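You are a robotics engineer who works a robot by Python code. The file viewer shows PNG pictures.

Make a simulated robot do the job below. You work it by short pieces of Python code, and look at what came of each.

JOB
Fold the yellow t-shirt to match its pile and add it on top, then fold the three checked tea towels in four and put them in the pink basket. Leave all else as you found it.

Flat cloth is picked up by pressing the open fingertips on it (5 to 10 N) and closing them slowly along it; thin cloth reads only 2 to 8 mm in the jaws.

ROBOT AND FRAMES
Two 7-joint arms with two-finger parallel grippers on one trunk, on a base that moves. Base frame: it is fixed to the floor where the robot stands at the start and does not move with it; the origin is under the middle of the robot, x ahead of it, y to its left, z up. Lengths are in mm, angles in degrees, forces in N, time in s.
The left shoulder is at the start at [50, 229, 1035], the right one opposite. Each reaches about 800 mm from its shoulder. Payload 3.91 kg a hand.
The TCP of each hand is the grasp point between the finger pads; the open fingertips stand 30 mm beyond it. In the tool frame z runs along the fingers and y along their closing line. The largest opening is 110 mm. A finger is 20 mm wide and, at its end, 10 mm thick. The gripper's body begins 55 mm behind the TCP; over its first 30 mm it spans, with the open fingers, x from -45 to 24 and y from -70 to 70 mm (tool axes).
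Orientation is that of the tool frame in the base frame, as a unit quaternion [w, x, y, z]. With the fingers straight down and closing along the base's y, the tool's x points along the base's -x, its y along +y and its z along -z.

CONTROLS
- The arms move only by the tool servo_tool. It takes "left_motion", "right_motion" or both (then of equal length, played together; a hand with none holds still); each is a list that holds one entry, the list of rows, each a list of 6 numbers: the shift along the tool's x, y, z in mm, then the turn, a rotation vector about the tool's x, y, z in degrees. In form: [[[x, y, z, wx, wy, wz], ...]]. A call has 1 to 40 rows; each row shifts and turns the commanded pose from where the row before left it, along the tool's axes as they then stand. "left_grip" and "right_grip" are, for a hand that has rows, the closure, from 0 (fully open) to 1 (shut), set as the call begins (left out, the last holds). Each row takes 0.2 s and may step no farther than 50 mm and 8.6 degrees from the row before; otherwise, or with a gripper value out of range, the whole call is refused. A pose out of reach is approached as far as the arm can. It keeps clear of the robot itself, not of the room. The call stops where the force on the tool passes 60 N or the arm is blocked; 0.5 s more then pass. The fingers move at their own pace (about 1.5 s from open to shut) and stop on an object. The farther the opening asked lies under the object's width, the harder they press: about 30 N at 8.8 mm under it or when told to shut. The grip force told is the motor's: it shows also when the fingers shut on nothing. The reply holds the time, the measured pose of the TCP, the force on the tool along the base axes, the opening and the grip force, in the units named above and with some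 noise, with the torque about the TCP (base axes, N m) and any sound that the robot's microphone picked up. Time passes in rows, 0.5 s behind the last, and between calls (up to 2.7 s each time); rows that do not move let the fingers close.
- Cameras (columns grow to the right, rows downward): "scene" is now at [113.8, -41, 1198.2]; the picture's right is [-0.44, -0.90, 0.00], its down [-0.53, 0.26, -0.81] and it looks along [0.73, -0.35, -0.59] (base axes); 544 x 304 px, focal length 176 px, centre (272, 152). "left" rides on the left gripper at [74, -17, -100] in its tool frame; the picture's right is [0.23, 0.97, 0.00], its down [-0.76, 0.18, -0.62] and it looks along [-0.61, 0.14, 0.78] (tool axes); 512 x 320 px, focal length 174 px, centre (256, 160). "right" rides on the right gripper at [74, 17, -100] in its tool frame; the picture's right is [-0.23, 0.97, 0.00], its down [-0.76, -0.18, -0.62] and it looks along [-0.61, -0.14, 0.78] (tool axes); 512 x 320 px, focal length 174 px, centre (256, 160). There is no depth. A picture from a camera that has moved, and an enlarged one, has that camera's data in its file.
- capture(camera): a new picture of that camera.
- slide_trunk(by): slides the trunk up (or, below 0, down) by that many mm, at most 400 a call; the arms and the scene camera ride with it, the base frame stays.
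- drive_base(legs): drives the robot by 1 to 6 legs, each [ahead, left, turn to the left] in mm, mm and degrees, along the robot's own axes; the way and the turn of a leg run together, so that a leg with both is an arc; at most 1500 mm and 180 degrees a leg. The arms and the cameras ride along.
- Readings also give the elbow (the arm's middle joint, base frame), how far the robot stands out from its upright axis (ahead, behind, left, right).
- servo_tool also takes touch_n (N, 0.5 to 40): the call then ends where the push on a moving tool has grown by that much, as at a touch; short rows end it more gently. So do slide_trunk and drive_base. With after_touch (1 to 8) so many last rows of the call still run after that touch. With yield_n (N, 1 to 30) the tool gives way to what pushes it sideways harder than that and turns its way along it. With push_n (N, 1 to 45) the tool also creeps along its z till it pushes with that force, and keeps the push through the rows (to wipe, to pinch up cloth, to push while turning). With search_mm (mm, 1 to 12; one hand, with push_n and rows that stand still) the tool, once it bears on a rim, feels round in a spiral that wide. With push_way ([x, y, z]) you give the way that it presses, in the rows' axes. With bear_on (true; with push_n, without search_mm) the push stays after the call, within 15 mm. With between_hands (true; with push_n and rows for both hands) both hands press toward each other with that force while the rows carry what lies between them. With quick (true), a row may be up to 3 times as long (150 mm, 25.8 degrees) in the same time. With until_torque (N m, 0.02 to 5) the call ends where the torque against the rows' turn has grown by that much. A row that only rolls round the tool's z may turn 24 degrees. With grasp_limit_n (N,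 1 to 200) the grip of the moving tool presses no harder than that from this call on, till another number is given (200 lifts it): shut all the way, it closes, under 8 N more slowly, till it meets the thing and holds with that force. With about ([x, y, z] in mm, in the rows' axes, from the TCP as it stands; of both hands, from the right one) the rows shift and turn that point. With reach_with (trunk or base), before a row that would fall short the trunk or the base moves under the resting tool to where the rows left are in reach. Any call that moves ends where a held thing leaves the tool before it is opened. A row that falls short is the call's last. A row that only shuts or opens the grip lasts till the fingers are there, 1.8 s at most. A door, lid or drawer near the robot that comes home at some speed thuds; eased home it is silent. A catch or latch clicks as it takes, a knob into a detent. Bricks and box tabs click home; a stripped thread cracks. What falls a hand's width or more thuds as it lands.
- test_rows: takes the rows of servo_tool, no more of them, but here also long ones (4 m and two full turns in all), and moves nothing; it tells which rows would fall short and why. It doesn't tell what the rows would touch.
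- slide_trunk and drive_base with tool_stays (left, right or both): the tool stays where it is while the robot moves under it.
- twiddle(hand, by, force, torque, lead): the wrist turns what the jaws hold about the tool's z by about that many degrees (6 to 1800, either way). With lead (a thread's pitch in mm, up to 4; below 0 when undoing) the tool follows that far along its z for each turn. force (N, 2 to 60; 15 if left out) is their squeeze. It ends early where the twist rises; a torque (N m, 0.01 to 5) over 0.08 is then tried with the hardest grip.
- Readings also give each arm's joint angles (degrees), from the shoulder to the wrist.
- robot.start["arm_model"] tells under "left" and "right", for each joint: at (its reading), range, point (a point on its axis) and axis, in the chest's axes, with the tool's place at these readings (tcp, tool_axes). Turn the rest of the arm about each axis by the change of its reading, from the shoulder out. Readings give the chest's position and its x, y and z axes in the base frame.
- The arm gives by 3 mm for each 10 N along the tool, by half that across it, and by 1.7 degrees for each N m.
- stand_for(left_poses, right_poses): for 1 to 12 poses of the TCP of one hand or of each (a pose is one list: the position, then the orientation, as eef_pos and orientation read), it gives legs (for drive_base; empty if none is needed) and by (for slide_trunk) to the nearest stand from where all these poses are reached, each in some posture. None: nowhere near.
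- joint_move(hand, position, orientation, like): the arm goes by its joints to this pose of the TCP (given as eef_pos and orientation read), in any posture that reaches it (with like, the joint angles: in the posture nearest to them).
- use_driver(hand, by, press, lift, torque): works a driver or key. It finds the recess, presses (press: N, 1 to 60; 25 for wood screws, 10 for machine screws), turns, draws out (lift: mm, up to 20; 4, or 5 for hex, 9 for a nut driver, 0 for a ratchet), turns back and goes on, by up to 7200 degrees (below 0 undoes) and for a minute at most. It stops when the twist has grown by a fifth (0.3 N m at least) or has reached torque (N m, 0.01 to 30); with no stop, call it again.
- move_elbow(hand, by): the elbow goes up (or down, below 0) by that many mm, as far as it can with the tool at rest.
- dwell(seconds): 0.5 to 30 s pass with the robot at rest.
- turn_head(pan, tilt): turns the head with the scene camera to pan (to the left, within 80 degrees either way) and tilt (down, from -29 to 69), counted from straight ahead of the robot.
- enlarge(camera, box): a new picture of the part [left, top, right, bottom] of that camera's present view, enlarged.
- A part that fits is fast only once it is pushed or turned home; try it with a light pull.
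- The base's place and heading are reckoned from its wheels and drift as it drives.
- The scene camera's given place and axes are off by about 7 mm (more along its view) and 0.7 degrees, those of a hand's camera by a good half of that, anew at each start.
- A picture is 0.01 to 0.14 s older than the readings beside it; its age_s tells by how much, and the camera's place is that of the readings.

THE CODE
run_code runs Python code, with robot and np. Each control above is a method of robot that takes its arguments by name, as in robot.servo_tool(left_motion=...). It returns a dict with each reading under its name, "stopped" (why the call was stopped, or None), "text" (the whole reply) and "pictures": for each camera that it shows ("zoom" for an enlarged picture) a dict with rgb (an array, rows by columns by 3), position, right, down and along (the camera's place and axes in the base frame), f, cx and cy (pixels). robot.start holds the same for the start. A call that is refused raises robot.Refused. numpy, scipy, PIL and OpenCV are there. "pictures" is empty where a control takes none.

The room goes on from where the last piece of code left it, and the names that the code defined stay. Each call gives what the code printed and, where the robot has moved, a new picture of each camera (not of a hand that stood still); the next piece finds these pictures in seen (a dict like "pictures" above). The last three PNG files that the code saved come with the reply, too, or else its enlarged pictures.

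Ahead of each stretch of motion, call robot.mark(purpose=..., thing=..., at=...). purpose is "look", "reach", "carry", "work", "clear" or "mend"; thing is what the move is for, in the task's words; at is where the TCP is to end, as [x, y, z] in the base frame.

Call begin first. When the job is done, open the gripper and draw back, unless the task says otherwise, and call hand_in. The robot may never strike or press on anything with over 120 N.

Request:
begin()

```text
The code runs in /workdir/runs/start0.
t: 0.0
left_eef_pos: [410.9, -52.5, 1015.3]
left_orientation: [-0.001, 0.002, 1.0, -0.002]
left_wrist_force: [0.0, 0.0, 0.0]
left_torque: [0.0, 0.0, 0.0]
left_width: 110.0
left_grip_force: 0.0
left_joint angles: [114.2, 4.9, -88.7, 81.5, 113.6, -96.4, 78.1]
left_elbow: [333.0, 235.0, 1162.8]
right_eef_pos: [333.9, -458.9, 953.8]
right_orientation: [-0.002, 0.004, 1.0, -0.002]
right_wrist_force: [0.0, 0.0, 0.0]
right_torque: [0.0, 0.0, 0.0]
right_width: 110.0
right_grip_force: 0.0
right_joint angles: [16.4, 109.3, -9.9, 110.4, 109.7, -90.5, 16.5]
right_elbow: [41.1, -522.9, 1136.2]
trunk travel left (down, up): [-255.0, 248.0]
robot x, y, heading: [-1.8, -2.6, -0.3]
stands out: [460.0, 300.0, 300.0, 590.0]
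chest position: [0.1, 0.0, 1035.0]
chest axes: [[1.0, 0.0, 0.0], [0.0, 1.0, 0.0], [0.0, 0.0, 1.0]]
head pan, tilt: [-25.9, 36.3]
at 0 s; pictures: scene, right, left
```

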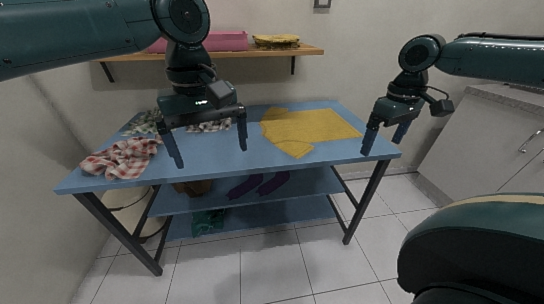

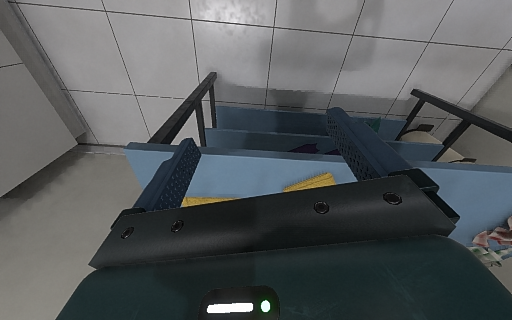

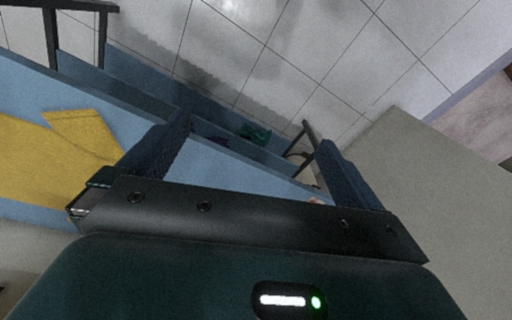

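```python
import numpy as np, json
from PIL import Image
print(robot.start.keys())
print(robot.start['arm_model'])
p=robot.start['pictures']['scene']
print({k:v for k,v in p.items() if k!='rgb'})
r=robot.enlarge(camera='scene',box=[40,70,300,220])
r=robot.enlarge(camera='scene',box=[220,80,420,190])
r=robot.enlarge(camera='scene',box=[130,10,340,110])
```

```text
dict_keys(['stopped', 'text', 't', 'left_eef_pos', 'left_orientation', 'left_wrist_force', 'left_torque', 'left_width', 'left_grip_force', 'left_joint angles', 'left_elbow', 'right_eef_pos', 'right_orientation', 'right_wrist_force', 'right_torque', 'right_width', 'right_grip_force', 'right_joint angles', 'right_elbow', 'trunk travel left (down, up)', 'robot x, y, heading', 'stands out', 'chest position', 'chest axes', 'head pan, tilt', 'pictures', 'arm_model'])
{'left': {'at': [114.19, 4.88, -88.66, 81.53, 113.63, -96.45, 78.15], 'range': [[-66.0, 170.0], [-23.0, 147.0], [-147.0, 147.0], [2.0, 144.0], [-164.0, 164.0], [-115.0, 115.0], [-172.0, 172.0]], 'point': [[50.0, 164.6, 0.0], [50.0, 229.0, 0.0], [134.5, 236.9, 38.0], [333.1, 235.4, 127.7], [370.2, 146.7, 146.7], [411.2, -51.8, 170.3], [411.1, -52.0, 115.3]], 'axis': [[0.0, -1.0, 0.0], [-0.4097, 0.0, 0.9122], [-0.9089, -0.085, -0.4083], [0.4115, -0.0233, -0.9111], [-0.2011, 0.9727, -0.1157], [-0.9794, -0.2021, 0.0028], [0.002, 0.0039, 1.0]], 'slides': [False, False, False, False, False, False, False], 'tcp': [410.8, -52.5, -19.7], 'tool_axes': [[-1.0, 0.0033, 0.002], [0.0033, 1.0, -0.0039], [-0.002, -0.0039, -1.0]]}, 'right': {'at': [16.42, 109.3, -9.9, 110.38, 109.72, -90.5, 16.46], 'range': [[-66.0, 170.0], [-23.0, 147.0], [-147.0, 147.0], [2.0, 144.0], [-164.0, 164.0], [-115.0, 115.0], [-172.0, 172.0]], 'point': [[50.0, -164.6, 0.0], [50.0, -229.0, 0.0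], [41.3, -316.8, 29.5], [40.9, -522.7, 100.7], [138.3, -514.4, 108.0], [334.4, -458.2, 109.0], [334.2, -458.4, 54.0]], 'axis': [[0.0, -1.0, 0.0], [-0.9592, 0.0, -0.2826], [-0.0934, -0.9438, 0.317], [-0.0979, 0.3256, 0.9404], [0.9613, 0.2754, 0.0047], [0.2754, -0.9613, 0.0027], [-0.0031, -0.0037, -1.0]], 'slides': [False, False, False, False, False, False, False], 'tcp': [333.8, -458.9, -81.0], 'tool_axes': [[-1.0, 0.0083, 0.0031], [0.0083, 1.0, -0.0037], [-0.0031, -0.0037, -1.0]]}}
{'position': array([ 113.8,  -41. , 1198.2]), 'right': array([-0.4364, -0.8998,  0.    ]), 'down': array([-0.5327,  0.2584, -0.8059]), 'along': array([ 0.7251, -0.3517, -0.5921]), 'f': 176.2, 'cx': 272.0, 'cy': 152.0, 'age_s': 0.017}
at 0 s; pictures: 002_zoom.png, 003_zoom.png, 004_zoom.png
```

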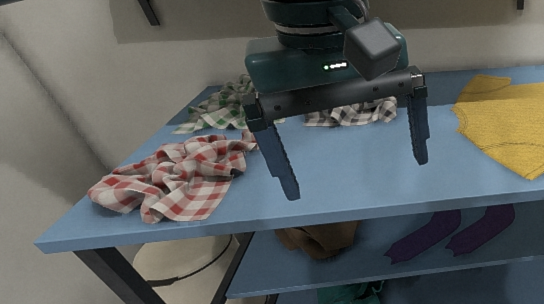

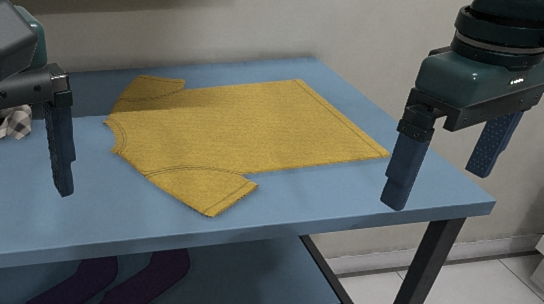

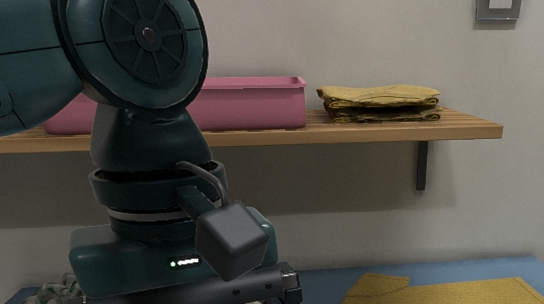

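```python
import cv2
def ray(p,u,v):
    d=np.array(p['along'])+np.array(p['right'])*(u-p['cx'])/p['f']+np.array(p['down'])*(v-p['cy'])/p['f']
    return np.array(p['position'],float),d/np.linalg.norm(d)
def onz(p,u,v,z):
    o,d=ray(p,u,v); return o+d*(z-o[2])/d[2]
def onx(p,u,v,x):
    o,d=ray(p,u,v); return o+d*(x-o[0])/d[0]
def tri(*obs):
    A=np.zeros((3,3));b=np.zeros(3);rs=[]
    for p,u,v in obs:
        o,d=ray(p,u,v);M=np.eye(3)-np.outer(d,d);A+=M;b+=M@o;rs.append((o,M))
    X=np.linalg.solve(A,b)
    return X,[float(np.linalg.norm(M@(X-o))) for o,M in rs]
def proj(p,X):
    d=np.array(X,float)-np.array(p['position']);z=d@np.array(p['along'])
    return np.array([p['cx']+p['f']*(d@np.array(p['right']))/z,p['cy']+p['f']*(d@np.array(p['down']))/z])
def save(p,name,s=2):
    im=p['rgb'] if isinstance(p,dict) else p
    Image.fromarray(np.asarray(im).astype(np.uint8)).resize((int(im.shape[1]*s),int(im.shape[0]*s)),Image.LANCZOS).save(name)
def zoom(cam,box):
    return robot.enlarge(camera=cam,box=[int(b) for b in box])['pictures']['zoom']
S0=robot.start['pictures']
z1=zoom('right',[100,120,200,182]);z2=zoom('scene',[345,130,435,180]);z3=zoom('right',[260,150,360,212])
for z in (z1,z2,z3): print({k:v for k,v in z.items() if k!='rgb'},z['rgb'].shape)
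```

```text
{'position': array([ 260. , -440.4, 1055. ]), 'right': array([ 0.2355,  0.9718, -0.0046]), 'down': array([ 0.7617, -0.1816,  0.622 ]), 'along': array([ 0.6036, -0.15  , -0.783 ]), 'f': 888.4, 'cx': 798.7, 'cy': 206.1, 'age_s': 0.02} (320, 512, 3)
{'position': array([ 113.8,  -41. , 1198.2]), 'right': array([-0.4364, -0.8998,  0.    ]), 'down': array([-0.5327,  0.2584, -0.8059]), 'along': array([ 0.7251, -0.3517, -0.5921]), 'f': 1065.1, 'cx': -441.2, 'cy': 133.9, 'age_s': 0.017} (304, 544, 3)
{'position': array([ 260. , -440.4, 1055. ]), 'right': array([ 0.2355,  0.9718, -0.0046]), 'down': array([ 0.7617, -0.1816,  0.622 ]), 'along': array([ 0.6036, -0.15  , -0.783 ]), 'f': 888.4, 'cx': -20.5, 'cy': 52.5, 'age_s': 0.02} (320, 512, 3)
at 0 s; pictures: 005_zoom.png, 006_zoom.png, 007_zoom.png
```

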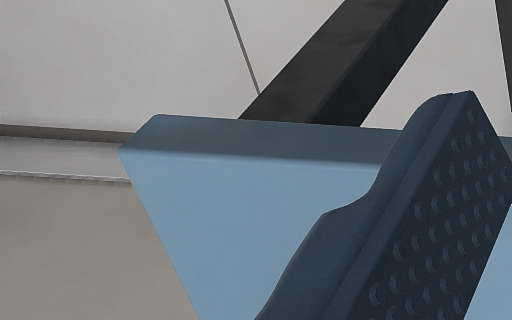

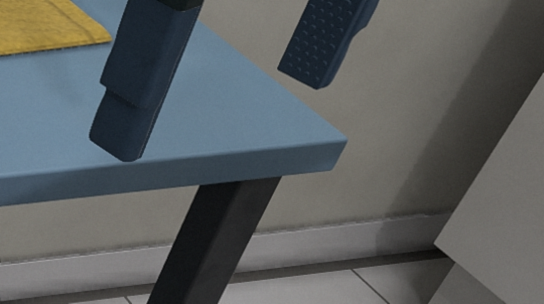

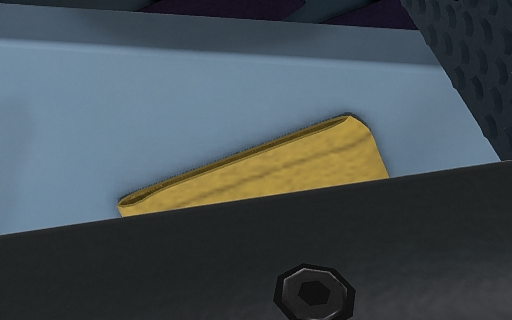

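```python
X,res=tri((z1,118,150),(z2,347,140));print(X,res)
zt=X[2]
S=S0['scene']
for n,(u,v) in dict(fl=(55,189),fr=(401,153),br=(336,100),bl=(138,110),hemF=(363,137),hemB=(330,108),slF1=(298,159),slF2=(315,147),slB1=(271,107),slB2=(288,108),neck1=(260,123),neck2=(262,135),red=(125,160),gre=(145,125),brn=(208,125)).items():
    print(n,onz(S,u,v,zt).round())
print(onz(z3,348,114,zt),onz(z3,118,203,zt))
```

```text
[ 374.85458615 -708.3266469   806.40062036] [0.990448320780476, 0.9904483207805422]
fl [706. 376. 806.]
fr [ 378. -704.  806.]
br [ 914. -876.  806.]
bl [1273.  224.  806.]
hemF [ 522. -668.  806.]
hemB [ 830. -755.  806.]
slF1 [ 515. -339.  806.]
slF2 [ 550. -439.  806.]
slB1 [ 990. -459.  806.]
slB2 [ 934. -540.  806.]
neck1 [ 832. -325.  806.]
neck2 [ 724. -289.  806.]
red [778. 215. 806.]
gre [1051.  174.  806.]
brn [921. -95. 806.]
[ 512.67515243 -359.79922465  806.40062036] [ 541.95019975 -451.12394528  806.40062036]
at 0 s; pictures: none, as the robot has not moved
```

```python
z4=zoom('scene',[240,20,330,70]);z5=zoom('scene',[320,200,410,250]);z6=zoom('scene',[110,95,200,145])
print(onz(S,346,244,0),onz(S,159,275,0))
for k in range(1):
    o,d=ray(S,324,50)
    for t in (900,1000,1100,1200): print(t,(o+d*t).round())
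```

```text
[ 425.72278314 -744.47477816    0.        ] [770.77332693 380.03230205   0.        ]
900 [ 797. -620. 1103.]
1000 [ 872. -684. 1093.]
1100 [ 948. -748. 1082.]
1200 [1024. -813. 1072.]
at 0 s; pictures: 008_zoom.png, 009_zoom.png, 010_zoom.png
```

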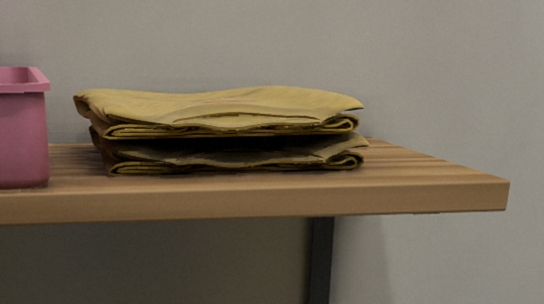

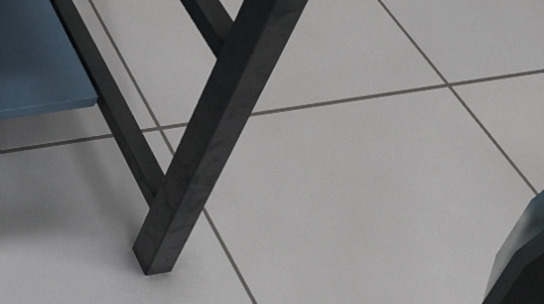

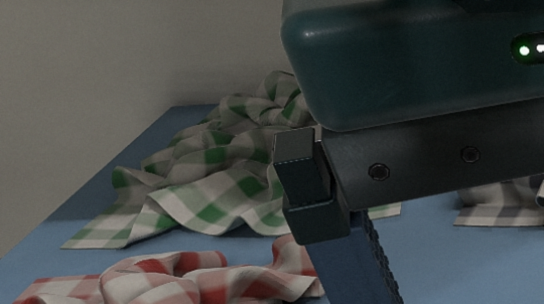

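```python
for n,(u,v) in dict(cab1=(417,178),cab2=(440,203),wall1=(380,174),wall2=(410,172),lw1=(72,300),lw2=(96,260),lw3=(112,232),bucket=(135,245)).items():
    print(n,onz(S,u,v,0).round())
R=S0['right'];L=S0['left']
for n,(u,v) in dict(cabR=(80,145),cabR2=(5,40),leg=(213,75),legL=(415,92)).items(): print(n,onz(R,u,v,0).round())
for n,(u,v) in dict(w1=(397,104),w2=(430,118),w3=(330,150),leg=(304,122),legR=(103,8)).items(): print(n,onz(L,u,v,0).round())
save(S,'a.png',2.5);save(L,'b.png',2.5);save(R,'c.png',2.5)
```

```text
cab1 [  598. -1817.     0.]
cab2 [  339. -1688.     0.]
wall1 [  790. -1547.     0.]
wall2 [  680. -1841.     0.]
lw1 [844. 796.   0.]
lw2 [1034.  737.    0.]
lw3 [1214.  688.    0.]
bucket [1036.  529.    0.]
cabR [  639. -1861.     0.]
cabR2 [   29. -1691.     0.]
leg [ 427. -734.    0.]
legL [793. 390.   0.]
w1 [539. 915.   0.]
w2 [ 572. 1205.    0.]
w3 [972. 667.   0.]
leg [795. 375.   0.]
legR [ 451. -810.    0.]
at 0 s; pictures: a.png, b.png, c.png
```

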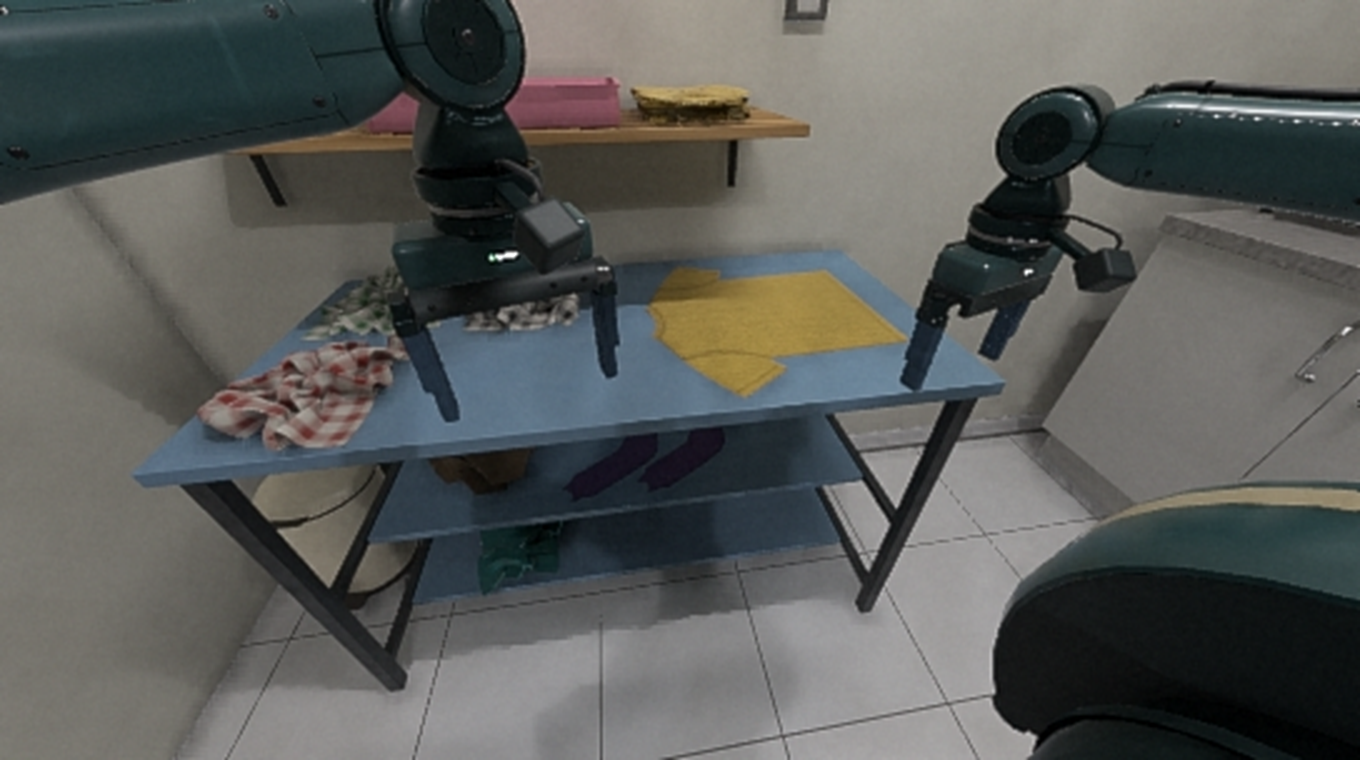

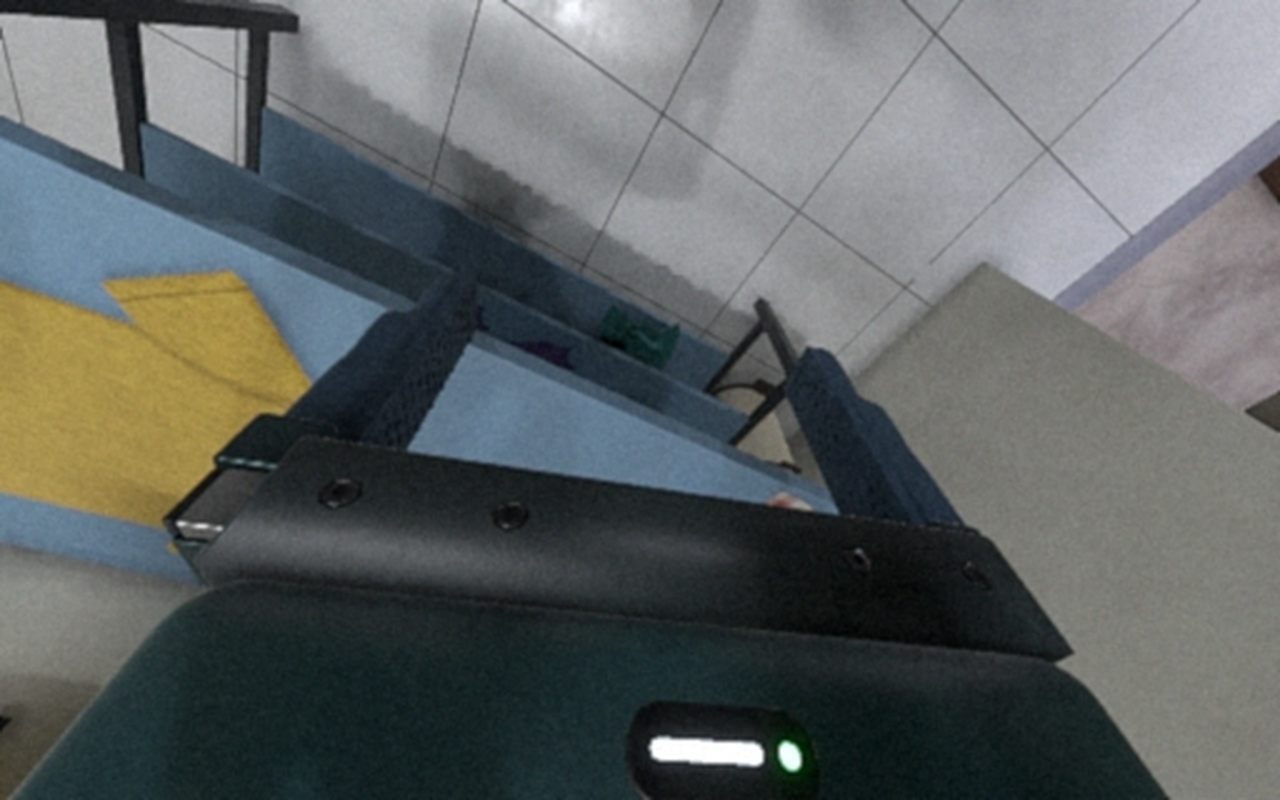

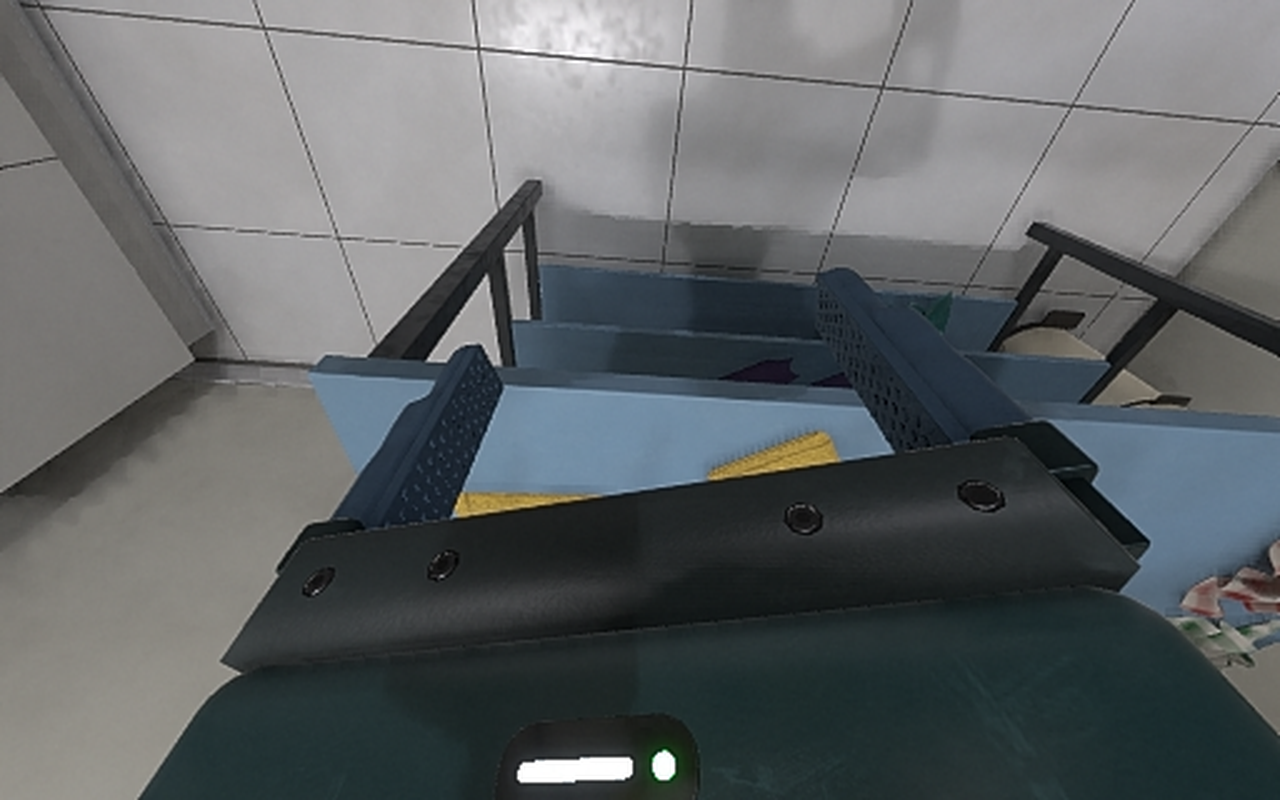

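```python
from scipy.spatial.transform import Rotation as Rot, Slerp
TH=np.radians(-17.8)
RT=Rot.from_euler('z',TH).as_matrix()
def T2B(p): return RT@np.array(p,float)
def B2T(p): return RT.T@np.array(p,float)
def q2R(q): return Rot.from_quat([q[1],q[2],q[3],q[0]]).as_matrix()
def R2q(R):
    x,y,z,w=Rot.from_matrix(R).as_quat();return [float(w),float(x),float(y),float(z)]
for n,o in dict(low=((S,337,217),(R,216,106)),mid=((S,345,192),(R,205,129)),lowL=((S,167,241),(R,407,120)),midL=((S,148,216),(R,442,144)),slv=((S,298,159),(R,328,172),(L,93,109)),slv2=((S,315,147),(R,283,190),(L,42,113))).items():
    X,res=tri(*o);print(n,B2T(X).round(),np.round(res))
print(robot.start['text'])
```

```text
low [ 748. -533.  147.] [1. 1.]
mid [ 764. -539.  377.] [0. 0.]
lowL [758. 559. 118.] [4. 4.]
midL [776. 584. 349.] [1. 1.]
slv [ 620. -172.  786.] [1. 3. 3.]
slv2 [ 679. -258.  789.] [2. 3. 2.]
t: 0.0
left_eef_pos: [410.9, -52.5, 1015.3]
left_orientation: [-0.001, 0.002, 1.0, -0.002]
left_wrist_force: [0.0, 0.0, 0.0]
left_torque: [0.0, 0.0, 0.0]
left_width: 110.0
left_grip_force: 0.0
left_joint angles: [114.2, 4.9, -88.7, 81.5, 113.6, -96.4, 78.1]
left_elbow: [333.0, 235.0, 1162.8]
right_eef_pos: [333.9, -458.9, 953.8]
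right_orientation: [-0.002, 0.004, 1.0, -0.002]
right_wrist_force: [0.0, 0.0, 0.0]
right_torque: [0.0, 0.0, 0.0]
right_width: 110.0
right_grip_force: 0.0
right_joint angles: [16.4, 109.3, -9.9, 110.4, 109.7, -90.5, 16.5]
right_elbow: [41.1, -522.9, 1136.2]
trunk travel left (down, up): [-255.0, 248.0]
robot x, y, heading: [-1.8, -2.6, -0.3]
stands out: [460.0, 300.0, 300.0, 590.0]
chest position: [0.1, 0.0, 1035.0]
chest axes: [[1.0, 0.0, 0.0], [0.0, 1.0, 0.0], [0.0, 0.0, 1.0]]
head pan, tilt: [-25.9, 36.3]
at 0 s; pictures: none, as the robot has not moved
```

```python
ST=dict(robot.start)
def upd(r):
    for k,v in r.items():
        if k not in('pictures',): ST[k]=v
    return r
def pose(h):  # in table frame
    return B2T(ST[h+'_eef_pos']), RT.T@q2R(ST[h+'_orientation'])
R0=np.array([[-1,0,0],[0,1,0],[0,0,-1.]])
def ori(yaw=0,lean=0,side=0,spin=0):
    # lean: fingers point forward; side: fingers point left; yaw about the vertical; spin about the fingers
    return Rot.from_euler('z',yaw,degrees=True).as_matrix()@Rot.from_euler('y',-lean,degrees=True).as_matrix()@Rot.from_euler('x',side,degrees=True).as_matrix()@Rot.from_euler('z',spin,degrees=True).as_matrix()@R0
def basepose():
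    x,y,h=ST['robot x, y, heading'];p=B2T([x,y,0]);return np.array([p[0],p[1],h-np.degrees(TH)])
def leg_to(a,l,hd=0,frm=None):
    c=basepose() if frm is None else frm;th=np.radians(hd-c[2]);h=np.radians(c[2])
    d=np.array([[np.cos(h),np.sin(h)],[-np.sin(h),np.cos(h)]])@(np.array([a,l])-c[:2])
    if abs(th)>1e-4:
        V=np.array([[np.sin(th),-(1-np.cos(th))],[1-np.cos(th),np.sin(th)]])/th;d=np.linalg.solve(V,d)
    return [float(d[0]),float(d[1]),float(np.degrees(th))]
def torows(start,poses):
    p,R=start;rows=[]
    for q,Q in poses:
        rows.append([float(x) for x in np.r_[R.T@(np.array(q)-p),np.degrees(Rot.from_matrix(R.T@Q).as_rotvec())]]);p,R=np.array(q,float),Q
    return rows
def plen(wps):
    return [(np.linalg.norm(np.array(b[0])-np.array(a[0])),np.degrees(Rot.from_matrix(a[1].T@b[1]).magnitude())) for a,b in zip(wps[:-1],wps[1:])]
def interp(a,b,s):
    return np.array(a[0],float)*(1-s)+np.array(b[0],float)*s, a[1]@Rot.from_rotvec(Rot.from_matrix(a[1].T@b[1]).as_rotvec()*s).as_matrix()
def sample(wl,step=40,rstep=7.5):
    # wl: dict hand -> list of waypoints (first is the start), the same count for both
    hs=list(wl);K=len(wl[hs[0]])-1
    cost=np.array([max(max(plen(wl[h])[k][0]/step,plen(wl[h])[k][1]/rstep) for h in hs) for k in range(K)])+1e-6
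    n=max(1,int(np.ceil(cost.sum())));cum=np.r_[0,np.cumsum(cost)];out={h:[] for h in hs}
    for i in range(1,n+1):
        s=cum[-1]*i/n;k=min(K-1,int(np.searchsorted(cum,s,side='right')-1));f=(s-cum[k])/cost[k]
        for h in hs: out[h].append(interp(wl[h][k],wl[h][k+1],min(f,1)))
    return out
def brief(r=None):
    s='t %.1f'%ST['t']
    if r is not None and r.get('stopped'): s+=' STOPPED: '+str(r['stopped'])
    for h in('left','right'):
        p,Rr=pose(h);s+='\n %s %s z->%s F%s w%.1f g%.0f j%s'%(h[0],p.round(1),Rr[:,2].round(2),B2T(ST[h+'_wrist_force']).round(1),ST[h+'_width'],ST[h+'_grip_force'],np.round(ST[h+'_joint angles']).astype(int))
    s+='\n base %s chest z %.0f'%(basepose().round(1),ST['chest position'][2])
    if r is not None:
        known=('t:','left_','right_','trunk travel','robot x','stands out','chest','head pan')
        ex=[x for x in r['text'].split('\n') if x and not x.startswith(known)]
        if ex: s+='\n '+' | '.join(ex)
    print(s)
def move(left=None,right=None,lg=None,rg=None,step=40,rstep=7.5,hold=0,test=False,quiet=False,**kw):
    wl={}
    for h,w in(('left',left),('right',right)):
        if w is not None: wl[h]=[pose(h)]+[(np.array(x[0],float),x[1]) for x in w]
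    P=sample(wl,step,rstep);rows={h:torows(wl[h][0],P[h])+[[0.]*6]*hold for h in wl}
    if test:
        r=robot.test_rows(**{h+'_motion':[rows[h][:40]] for h in rows});print(r['text']);return r
    n=len(next(iter(rows.values())))
    for i in range(0,n,40):
        a={h+'_motion':[rows[h][i:i+40]] for h in rows}
        if lg is not None and 'left' in rows:a['left_grip']=lg
        if rg is not None and 'right' in rows:a['right_grip']=rg
        r=upd(robot.servo_tool(**a,**kw))
        if r['stopped']:break
    if not quiet or r['stopped']: brief(r)
    return r
def mark(purpose,thing,at): robot.mark(purpose=purpose,thing=thing,at=[float(x) for x in T2B(at)])
def drive(a,l,hd=0,**kw):
    r=upd(robot.drive_base(legs=[leg_to(a,l,hd)],**kw));brief(r);return r
def trunk(by,**kw):
    r=upd(robot.slide_trunk(by=float(by),**kw));brief(r);return r
def head(pan,tilt): return upd(robot.turn_head(pan=pan,tilt=tilt))
def toT(p):
    q=dict(p)
    for k in('position','right','down','along'):q[k]=B2T(p[k])
    return q
def cap(c): return toT(robot.capture(camera=c)['pictures'][c])
def zoomT(c,box): return toT(zoom(c,box))
mark('look','yellow t-shirt and its pile',[560,40,1200])
trunk(240)
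Rl=RT.T@R0
move(left=[(B2T([340,400,1200]),Rl)],step=48)
drive(215,-280,0)
head(0,40)
```

```text
t 3.5
 l [ 407.1   75.4 1254.4] z->[-0. -0. -1.] F[ 0.1  0.1 -0.1] w110.0 g0 j[114   5 -89  82 114 -96  78]
 r [ 458.  -334.9 1193.3] z->[-0.   -0.01 -1.  ] F[-0.   0.1 -0.1] w110.0 g0 j[ 17 109 -10 110 110 -90  16]
 base [-0.9 -3.  17.5] chest z 1275
t 5.9
 l [ 200.4  485.9 1200.5] z->[ 0.01 -0.01 -1.  ] F[ 0.1 -0.1  0.4] w110.0 g0 j[ 108   86  -86  116  102 -109   32]
 r [ 457.8 -335.1 1193.9] z->[-0.   -0.01 -1.  ] F[-0.1 -0.1  0.1] w110.0 g0 j[ 16 109 -10 110 110 -91  16]
 base [-0.9 -3.  17.5] chest z 1274
 left joints allow a turn about the tool's z of: [200.0, -140.0]
t 9.3
 l [ 559.6  118.3 1200.7] z->[-0. -0. -1.] F[-0.   0.1  0. ] w110.0 g0 j[ 108   85  -86  116  102 -109   32]
 r [ 549.1 -741.1 1194.2] z->[-0. -0. -1.] F[0.  0.2 0.2] w110.0 g0 j[ 16 109 -10 110 110 -91  16]
 base [ 2.189e+02 -2.797e+02 -2.000e-01] chest z 1274
at 11 s; pictures: scene, right, left
```

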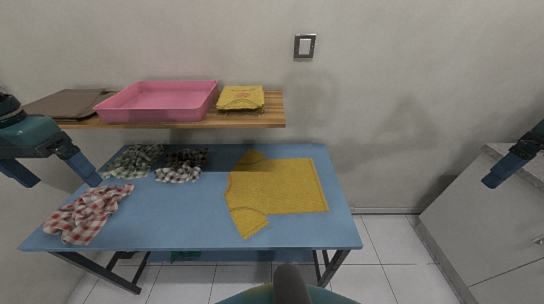

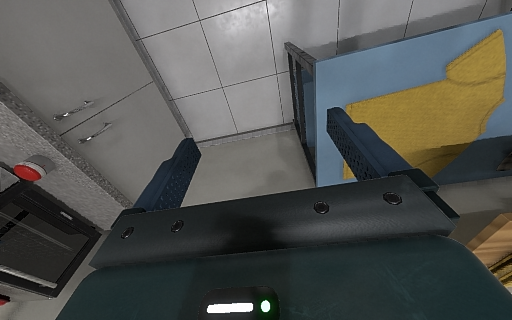

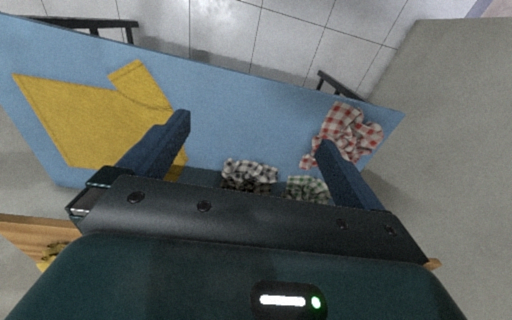

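```python
np.set_printoptions(suppress=True,linewidth=160)
S1=toT(seen['scene']);print({k:v for k,v in S1.items() if k!='rgb'})
zp=zoomT('scene',[200,74,290,124]);zs=zoomT('scene',[185,138,375,244]);zb=zoomT('scene',[80,60,230,144])
save(zp,'a.png',2.5);save(zs,'b.png',2.5);save(zb,'c.png',2)
```

```text
{'position': array([ 338.90075918, -281.57898613, 1431.8       ]), 'right': array([-0.00346118, -1.00003011,  0.        ]), 'down': array([-0.64221058,  0.00218378, -0.7665    ]), 'along': array([ 0.76649098, -0.00261236, -0.6422    ]), 'f': 176.2, 'cx': 272.0, 'cy': 152.0, 'age_s': 0.037}
at 11 s; pictures: a.png, b.png, c.png
```

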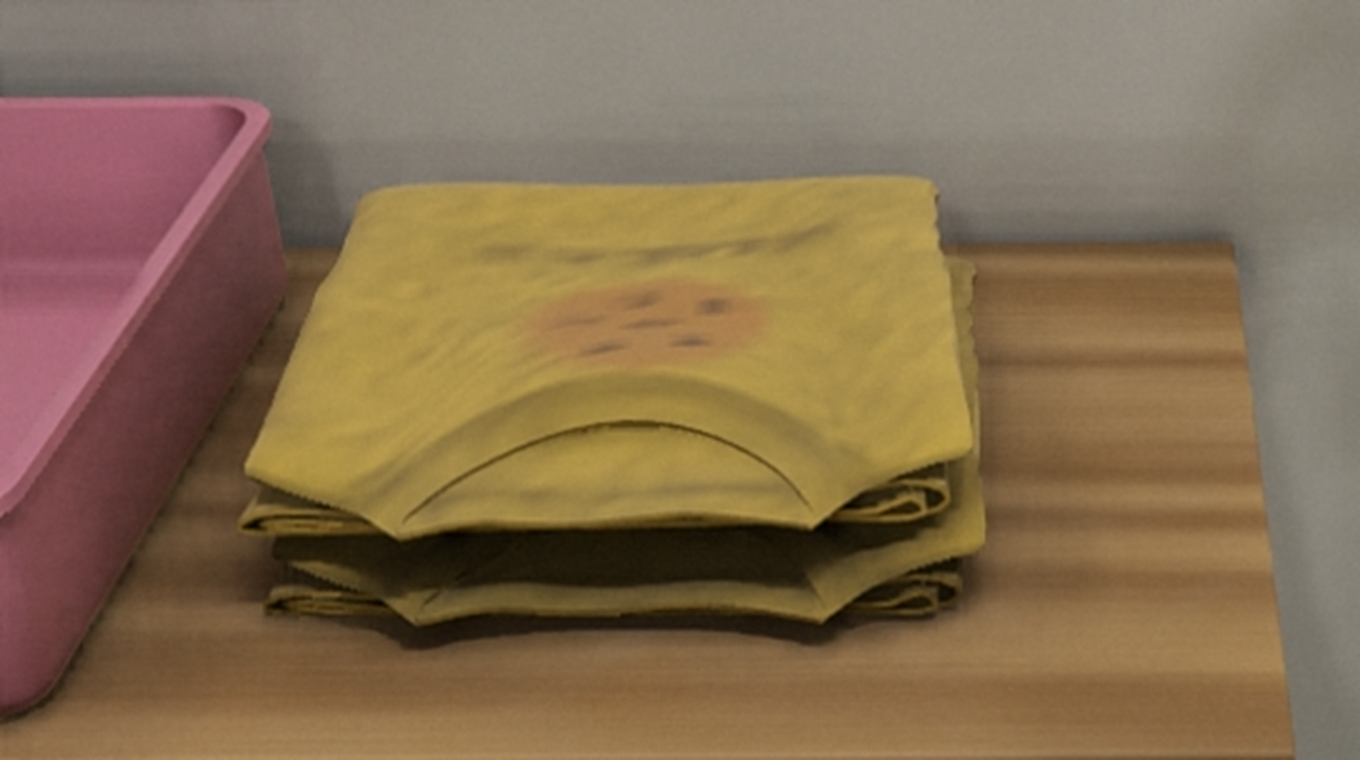

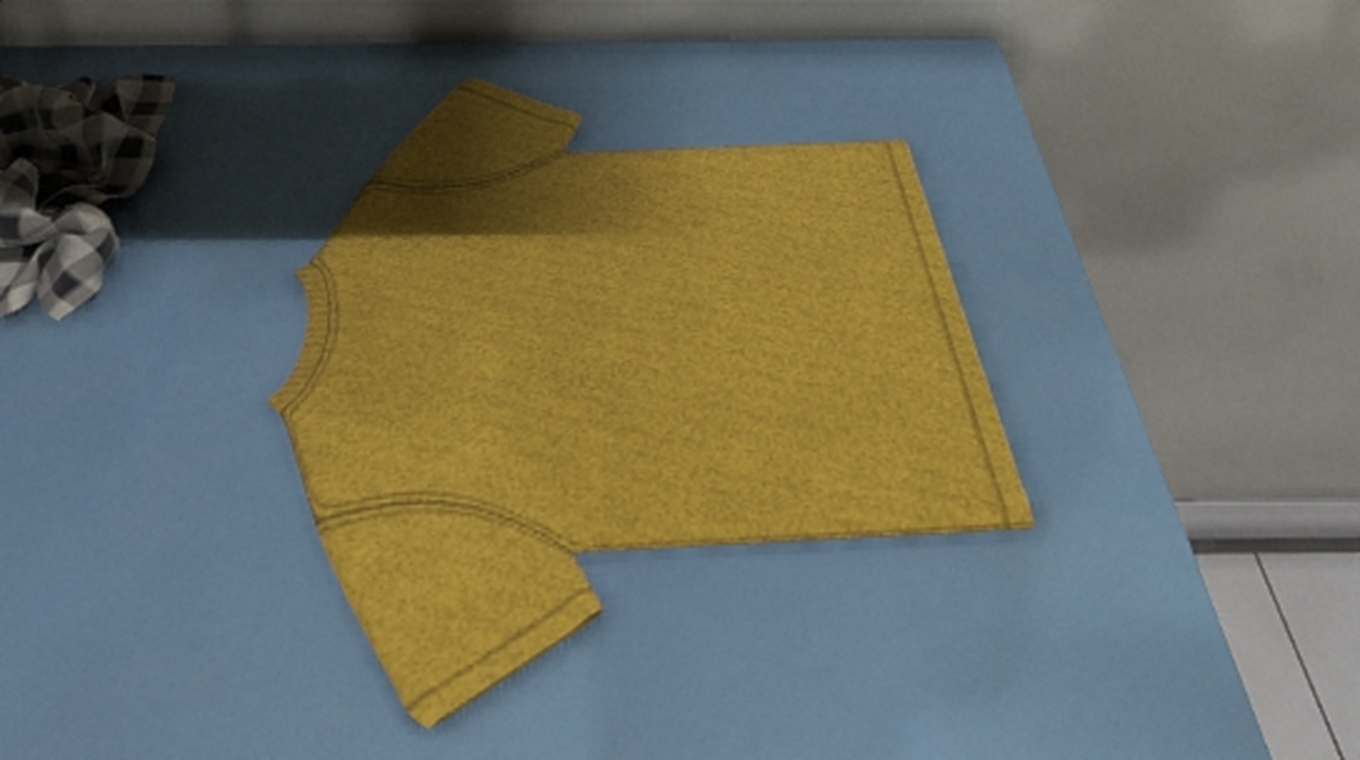

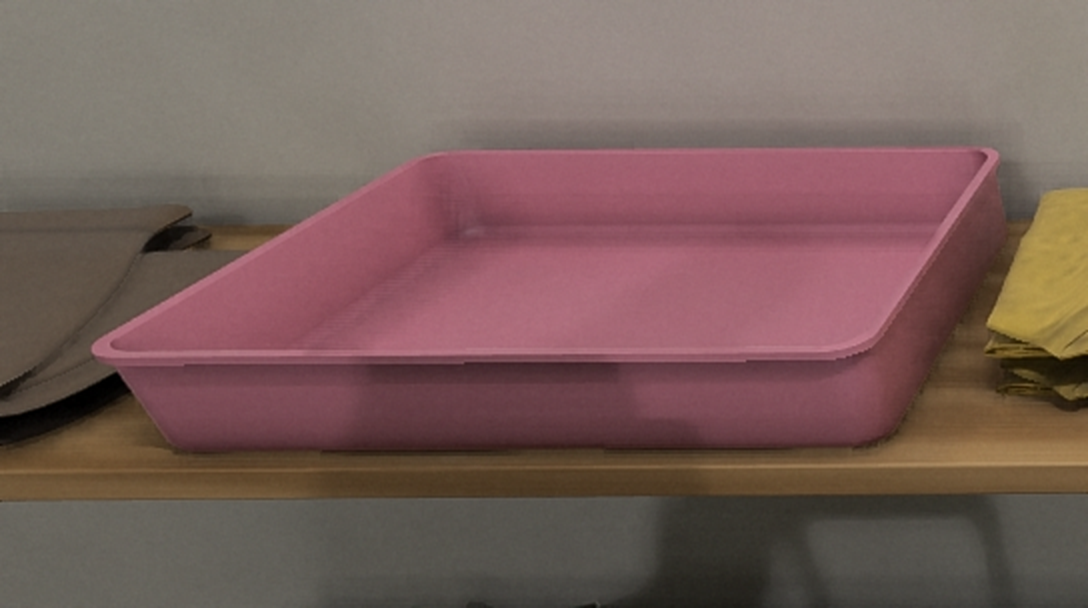

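```python
S0T=toT(S);z4T=toT(z4)
zsh=zoomT('scene',[230,84,320,134])
def P(p,u,v,z,s=2.5): return onz(p,u/s,v/s,z)
# triangulate shelf and pile
for n,o in dict(shelfFR=((z4T,509,182),(S1,285.3,123.3)),shelfBR=((z4T,380,139),(zp,1232/2.5,243/2.5)),pileFR=((z4T,364,107),(zp,970/2.5,452/2.5)),pileFL=((z4T,103,113),(zp,246/2.5,465/2.5)),pileBL=((z4T,76,92),(zp,368/2.5,192/2.5)),tabFR=((toT(z2),347,140),(S1,362.3,245.3)),slv=((S0T,298,159),(zs,428/2.5,727/2.5)),hem=((toT(z2),112,41),(zs,1032/2.5,527/2.5))).items():
    X,res=tri(*o);print(n,X.round(),np.round(res))
ZT=786
for n,(u,v) in dict(hemN=(1032,527),hemF=(906,141),pitN=(577,550),pitF=(566,153),slN1=(428,727),slN2=(602,607),slF1=(470,78),slF2=(582,118),shN=(318,527),shF=(368,185),nkN=(270,403),nkF=(297,272),tabBR=(998,40),tabR=(1270,758)).items():
    print(n,P(zs,u,v,ZT+3).round())
save(zsh,'a.png',2)
```

```text
shelfFR [ 890. -328. 1108.] [4. 4.]
shelfBR [1208. -330. 1108.] [3. 3.]
pileFR [ 975. -250. 1144.] [6. 6.]
pileFL [ 972.  -67. 1142.] [5. 5.]
pileBL [1160.  -60. 1144.] [6. 6.]
tabFR [ 605. -601.  778.] [2. 2.]
slv [ 630. -180.  774.] [4. 4.]
hem [ 739. -515.  780.] [4. 4.]
hemN [ 730. -514.  789.]
hemF [1057. -501.  789.]
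pitN [ 717. -257.  789.]
pitF [1045. -241.  789.]
slN1 [ 621. -185.  789.]
slN2 [ 683. -272.  789.]
slF1 [1135. -160.  789.]
slF2 [1085. -252.  789.]
shN [ 731. -111.  789.]
shF [1010.  -97.  789.]
nkN [816. -66. 789.]
nkF [925. -61. 789.]
tabBR [1185. -600.  789.]
tabR [ 604. -599.  789.]
at 11 s; pictures: a.png
```

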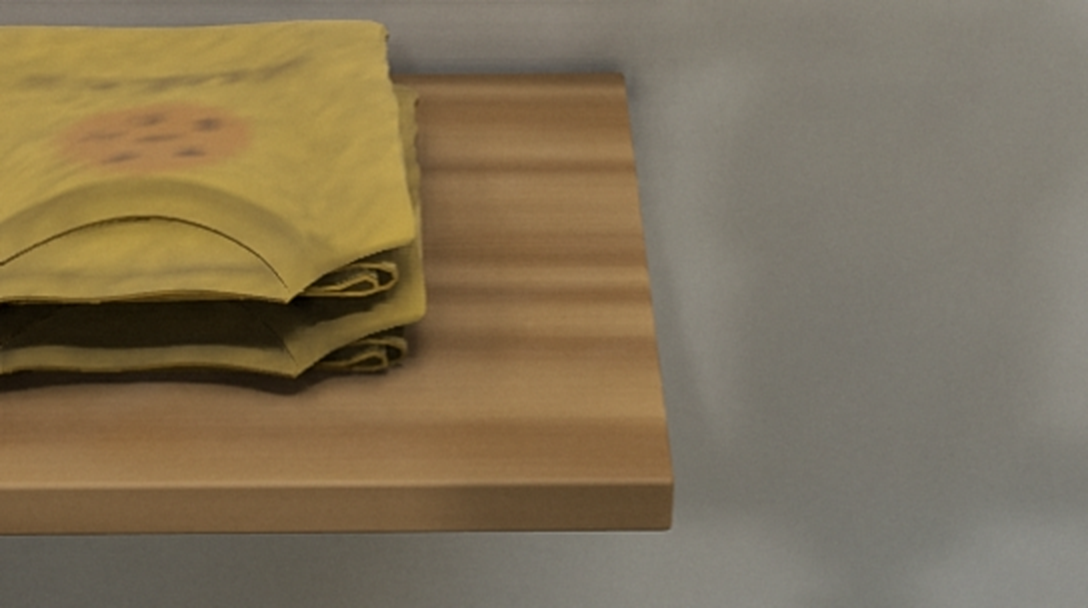

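```python
ZT=779
def ortho(pics,a0,a1,l0,l1,z,s=1.5,grid=50,name=None,marks=()):
    H=int((a1-a0)*s);W=int((l1-l0)*s)
    A,Lg=np.meshgrid(a1-(np.arange(H)+.5)/s,l1-(np.arange(W)+.5)/s,indexing='ij')
    out=np.zeros((H,W,3),np.uint8)
    for p in pics:
        d=np.stack([A,Lg,np.full_like(A,z)],-1)-p['position'];zz=d@p['along']
        u=(p['cx']+p['f']*(d@p['right'])/zz-.5).astype(np.float32);v=(p['cy']+p['f']*(d@p['down'])/zz-.5).astype(np.float32)
        im=np.asarray(p['rgb']).astype(np.uint8);m=(zz>0)&(u>=0)&(v>=0)&(u<=im.shape[1]-1)&(v<=im.shape[0]-1)
        w=cv2.remap(im,u,v,cv2.INTER_CUBIC);out[m]=w[m]
    raw=out.copy()
    if name:
        out=(255*(out/255.)**0.75).astype(np.uint8);ov=out.copy()
        for a in range(int(np.ceil(a0/grid))*grid,int(a1),grid):
            y=int((a1-a)*s);cv2.line(ov,(0,y),(W,y),(255,255,255),1);cv2.putText(out,str(a),(2,y-2),0,0.42,(255,255,0),1);cv2.putText(ov,str(a),(2,y-2),0,0.42,(255,255,0),1)
        for l in range(int(np.ceil(l0/grid))*grid,int(l1),grid):
            x=int((l1-l)*s);cv2.line(ov,(x,0),(x,H),(255,255,255),1);cv2.putText(out,str(l),(x+2,12),0,0.42,(255,255,0),1);cv2.putText(ov,str(l),(x+2,12),0,0.42,(255,255,0),1)
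        out=cv2.addWeighted(out,.75,ov,.25,0)
        for m in marks: cv2.circle(out,(int((l1-m[1])*s),int((a1-m[0])*s)),4,(255,0,255),1)
        Image.fromarray(out).save(name)
    return raw
def survey(a0,a1,l0,l1,z=None,cam='scene',w=110,**kw):
    z=ZT+3 if z is None else z
    full=cap(cam);Hh,Ww=full['rgb'].shape[:2]
    uv=np.array([proj(full,[a,l,z]) for a in(a0,a1) for l in(l0,l1)]);u0,v0=np.clip(uv.min(0),0,[Ww,Hh]);u1,v1=np.clip(uv.max(0),0,[Ww,Hh])
    h=int(w*Hh/Ww);pics=[full]
    for v in np.arange(v0,v1,h-3):
        for u in np.arange(u0,u1,w-3):
            uu=int(min(u,Ww-w));vv=int(min(v,Hh-h));pics.append(zoomT(cam,[uu,vv,uu+w,vv+h]))
    ortho(pics,a0,a1,l0,l1,z,**kw);return pics
pics0=survey(580,1220,-640,660,name='a.png',s=1.15)
head(0,66)
c=cap('scene');save(c,'b.png',2);print(ST['stands out'])
```

```text
[390.0, 300.0, 600.0, 590.0]
at 12 s; pictures: scene, a.png, b.png
```

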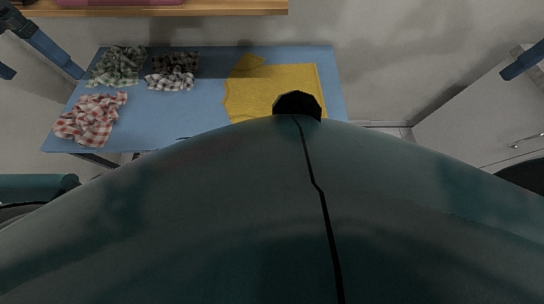

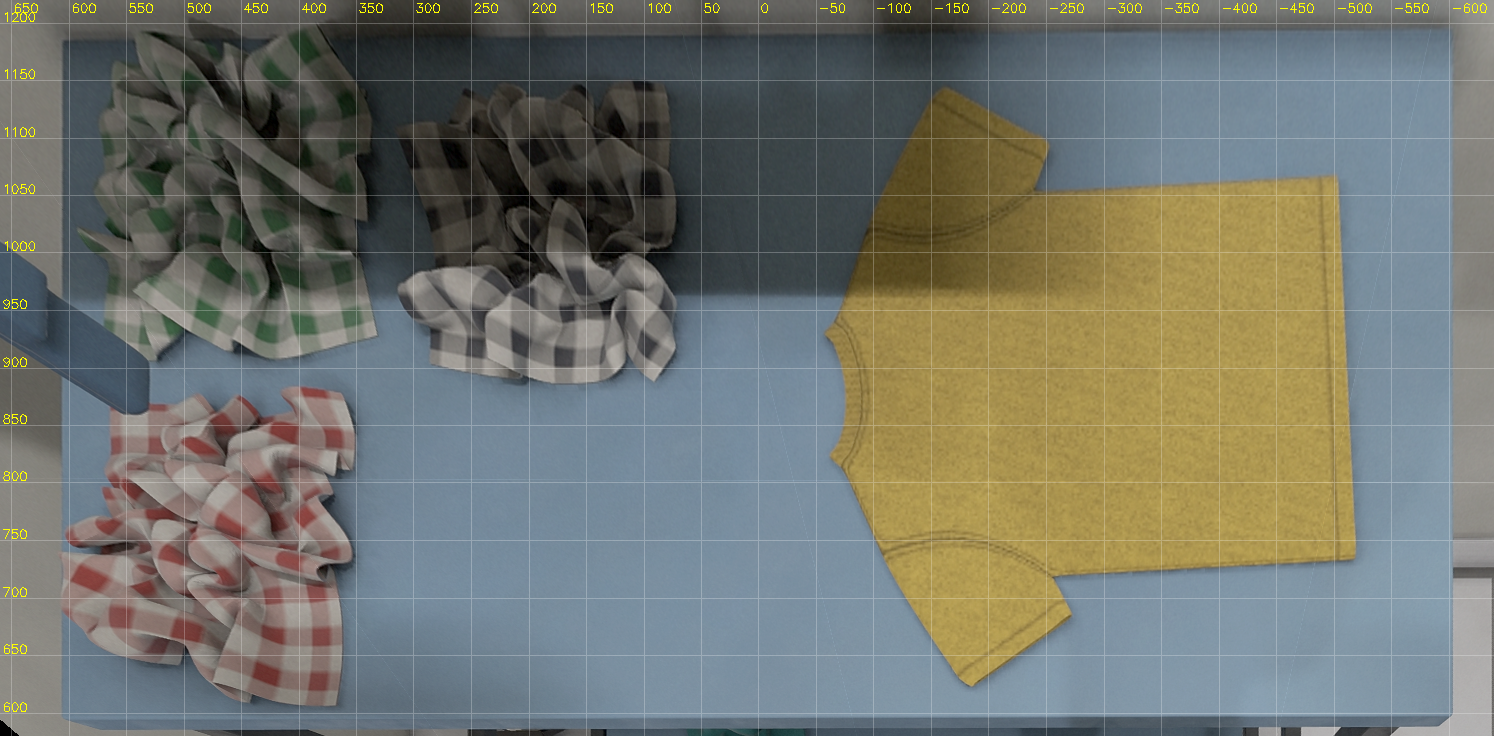

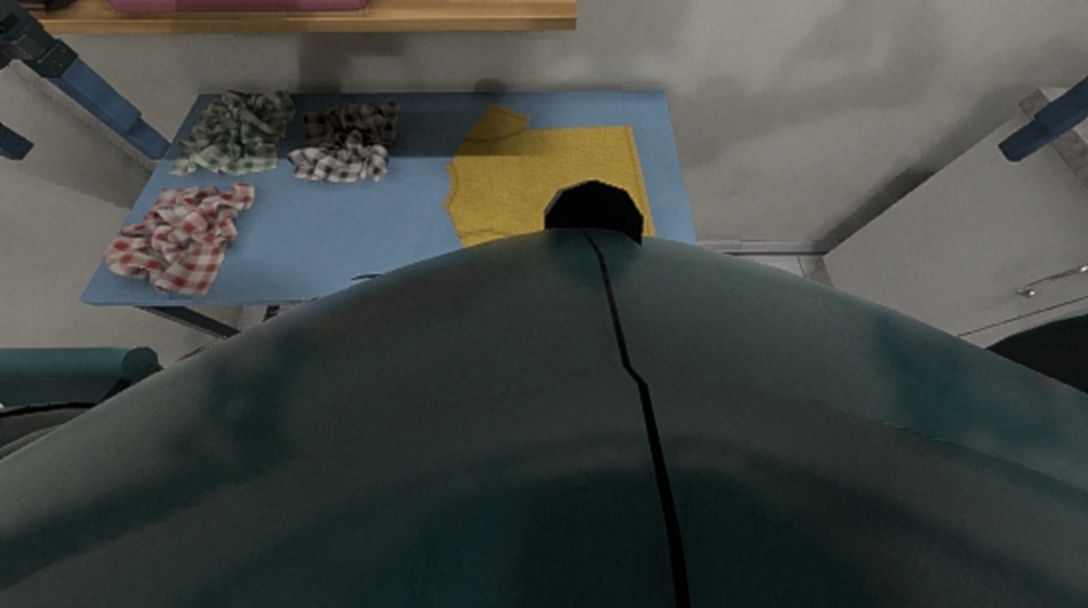

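```python
from scipy.optimize import least_squares
print({k:v for k,v in c.items() if k!='rgb'})
AM=robot.start['arm_model']
def fk(h,q,full=False):
    m=AM[h];Rm=np.eye(3);t=np.zeros(3);pts=[]
    for i in range(7):
        ax=np.array(m['axis'][i]);ax/=np.linalg.norm(ax);p=np.array(m['point'][i]);pts.append(Rm@p+t)
        Ri=Rot.from_rotvec(ax*np.radians(q[i]-m['at'][i])).as_matrix()
        t=t+Rm@(p-Ri@p);Rm=Rm@Ri
    P_=Rm@np.array(m['tcp'])+t;Q=Rm@np.array(m['tool_axes']).T
    return (P_,Q,pts) if full else (P_,Q)
def ik(h,p,Q,base,cz,q0=None,tries=1):
    Rb=Rot.from_euler('z',base[2] if len(base)>2 else 0,degrees=True).as_matrix()
    pl=Rb.T@(np.array(p,float)-np.array([base[0],base[1],cz]));Ql=Rb.T@Q
    rg=np.array(AM[h]['range']);lo,hi=rg[:,0]+2,rg[:,1]-2
    q0=np.clip(np.array(ST[h+'_joint angles'] if q0 is None else q0,float),lo+.1,hi-.1);best=None
    for k in range(tries):
        s=q0 if k==0 else lo+(hi-lo)*np.random.rand(7)
        def f(q):
            a,b=fk(h,q);return np.r_[a-pl,200*Rot.from_matrix(b.T@Ql).as_rotvec(),0.003*(q-s)]
        r=least_squares(f,s,bounds=(lo,hi),max_nfev=60);e=np.linalg.norm(r.fun[:6])
        if best is None or e<best[0]:best=(e,r.x)
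        if e<1:break
    return best
for h in('left','right'):
    print(fk(h,ST[h+'_joint angles'])[0]+[*basepose()[:2],ST['chest position'][2]],pose(h)[0])
def tcp(tip,Q): return np.array(tip,float)-30*Q[:,2]
for base in((330,-290),(380,-290),(400,-300)):
  for cz in(1000,1080):
    out=[]
    for h,tip,Q in(('left',(650,-200,782),ori(35,25)),('left',(930,-190,790),ori(0,0)),('left',(930,-190,790),ori(0,-20)),('right',(745,-490,782),ori(0,25)),('right',(865,-485,790),ori(0,-30)),('left',(1115,-180,782),ori(-28,38)),('right',(1052,-478,782),ori(0,25)),('left',(840,-200,790),ori(-20,40))):
        e,q=ik(h,tcp(tip,Q),Q,base,cz,tries=2);out.append(round(e))
    print(base,cz,out)
```

```text
{'position': array([ 310.40793395, -281.48459024, 1396.2       ]), 'right': array([-0.00327075, -0.99996898,  0.        ]), 'down': array([-0.91335145,  0.00303819, -0.4071    ]), 'along': array([ 0.4070904 , -0.00131744, -0.9134    ]), 'f': 176.2, 'cx': 272.0, 'cy': 152.0, 'age_s': 0.038}
[ 558.92555518  120.63824022 1200.76181605] [ 560.17499487  117.57106413 1200.8       ]
[ 552.54067241 -738.58116605 1193.7614375 ] [ 549.60984396 -741.58707474 1193.8       ]
(330, -290) 1000 [0, 0, 20, 0, 0, 7, 46, 0]
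(330, -290) 1080 [0, 0, 24, 0, 0, 16, 0, 0]
(380, -290) 1000 [0, 0, 0, 9, 60, 0, 0, 0]
(380, -290) 1080 [0, 0, 0, 0, 84, 0, 94, 0]
(400, -300) 1000 [11, 0, 0, 23, 0, 0, 53, 0]
(400, -300) 1080 [0, 0, 0, 7, 0, 0, 78, 0]
at 12 s; pictures: none, as the robot has not moved
```

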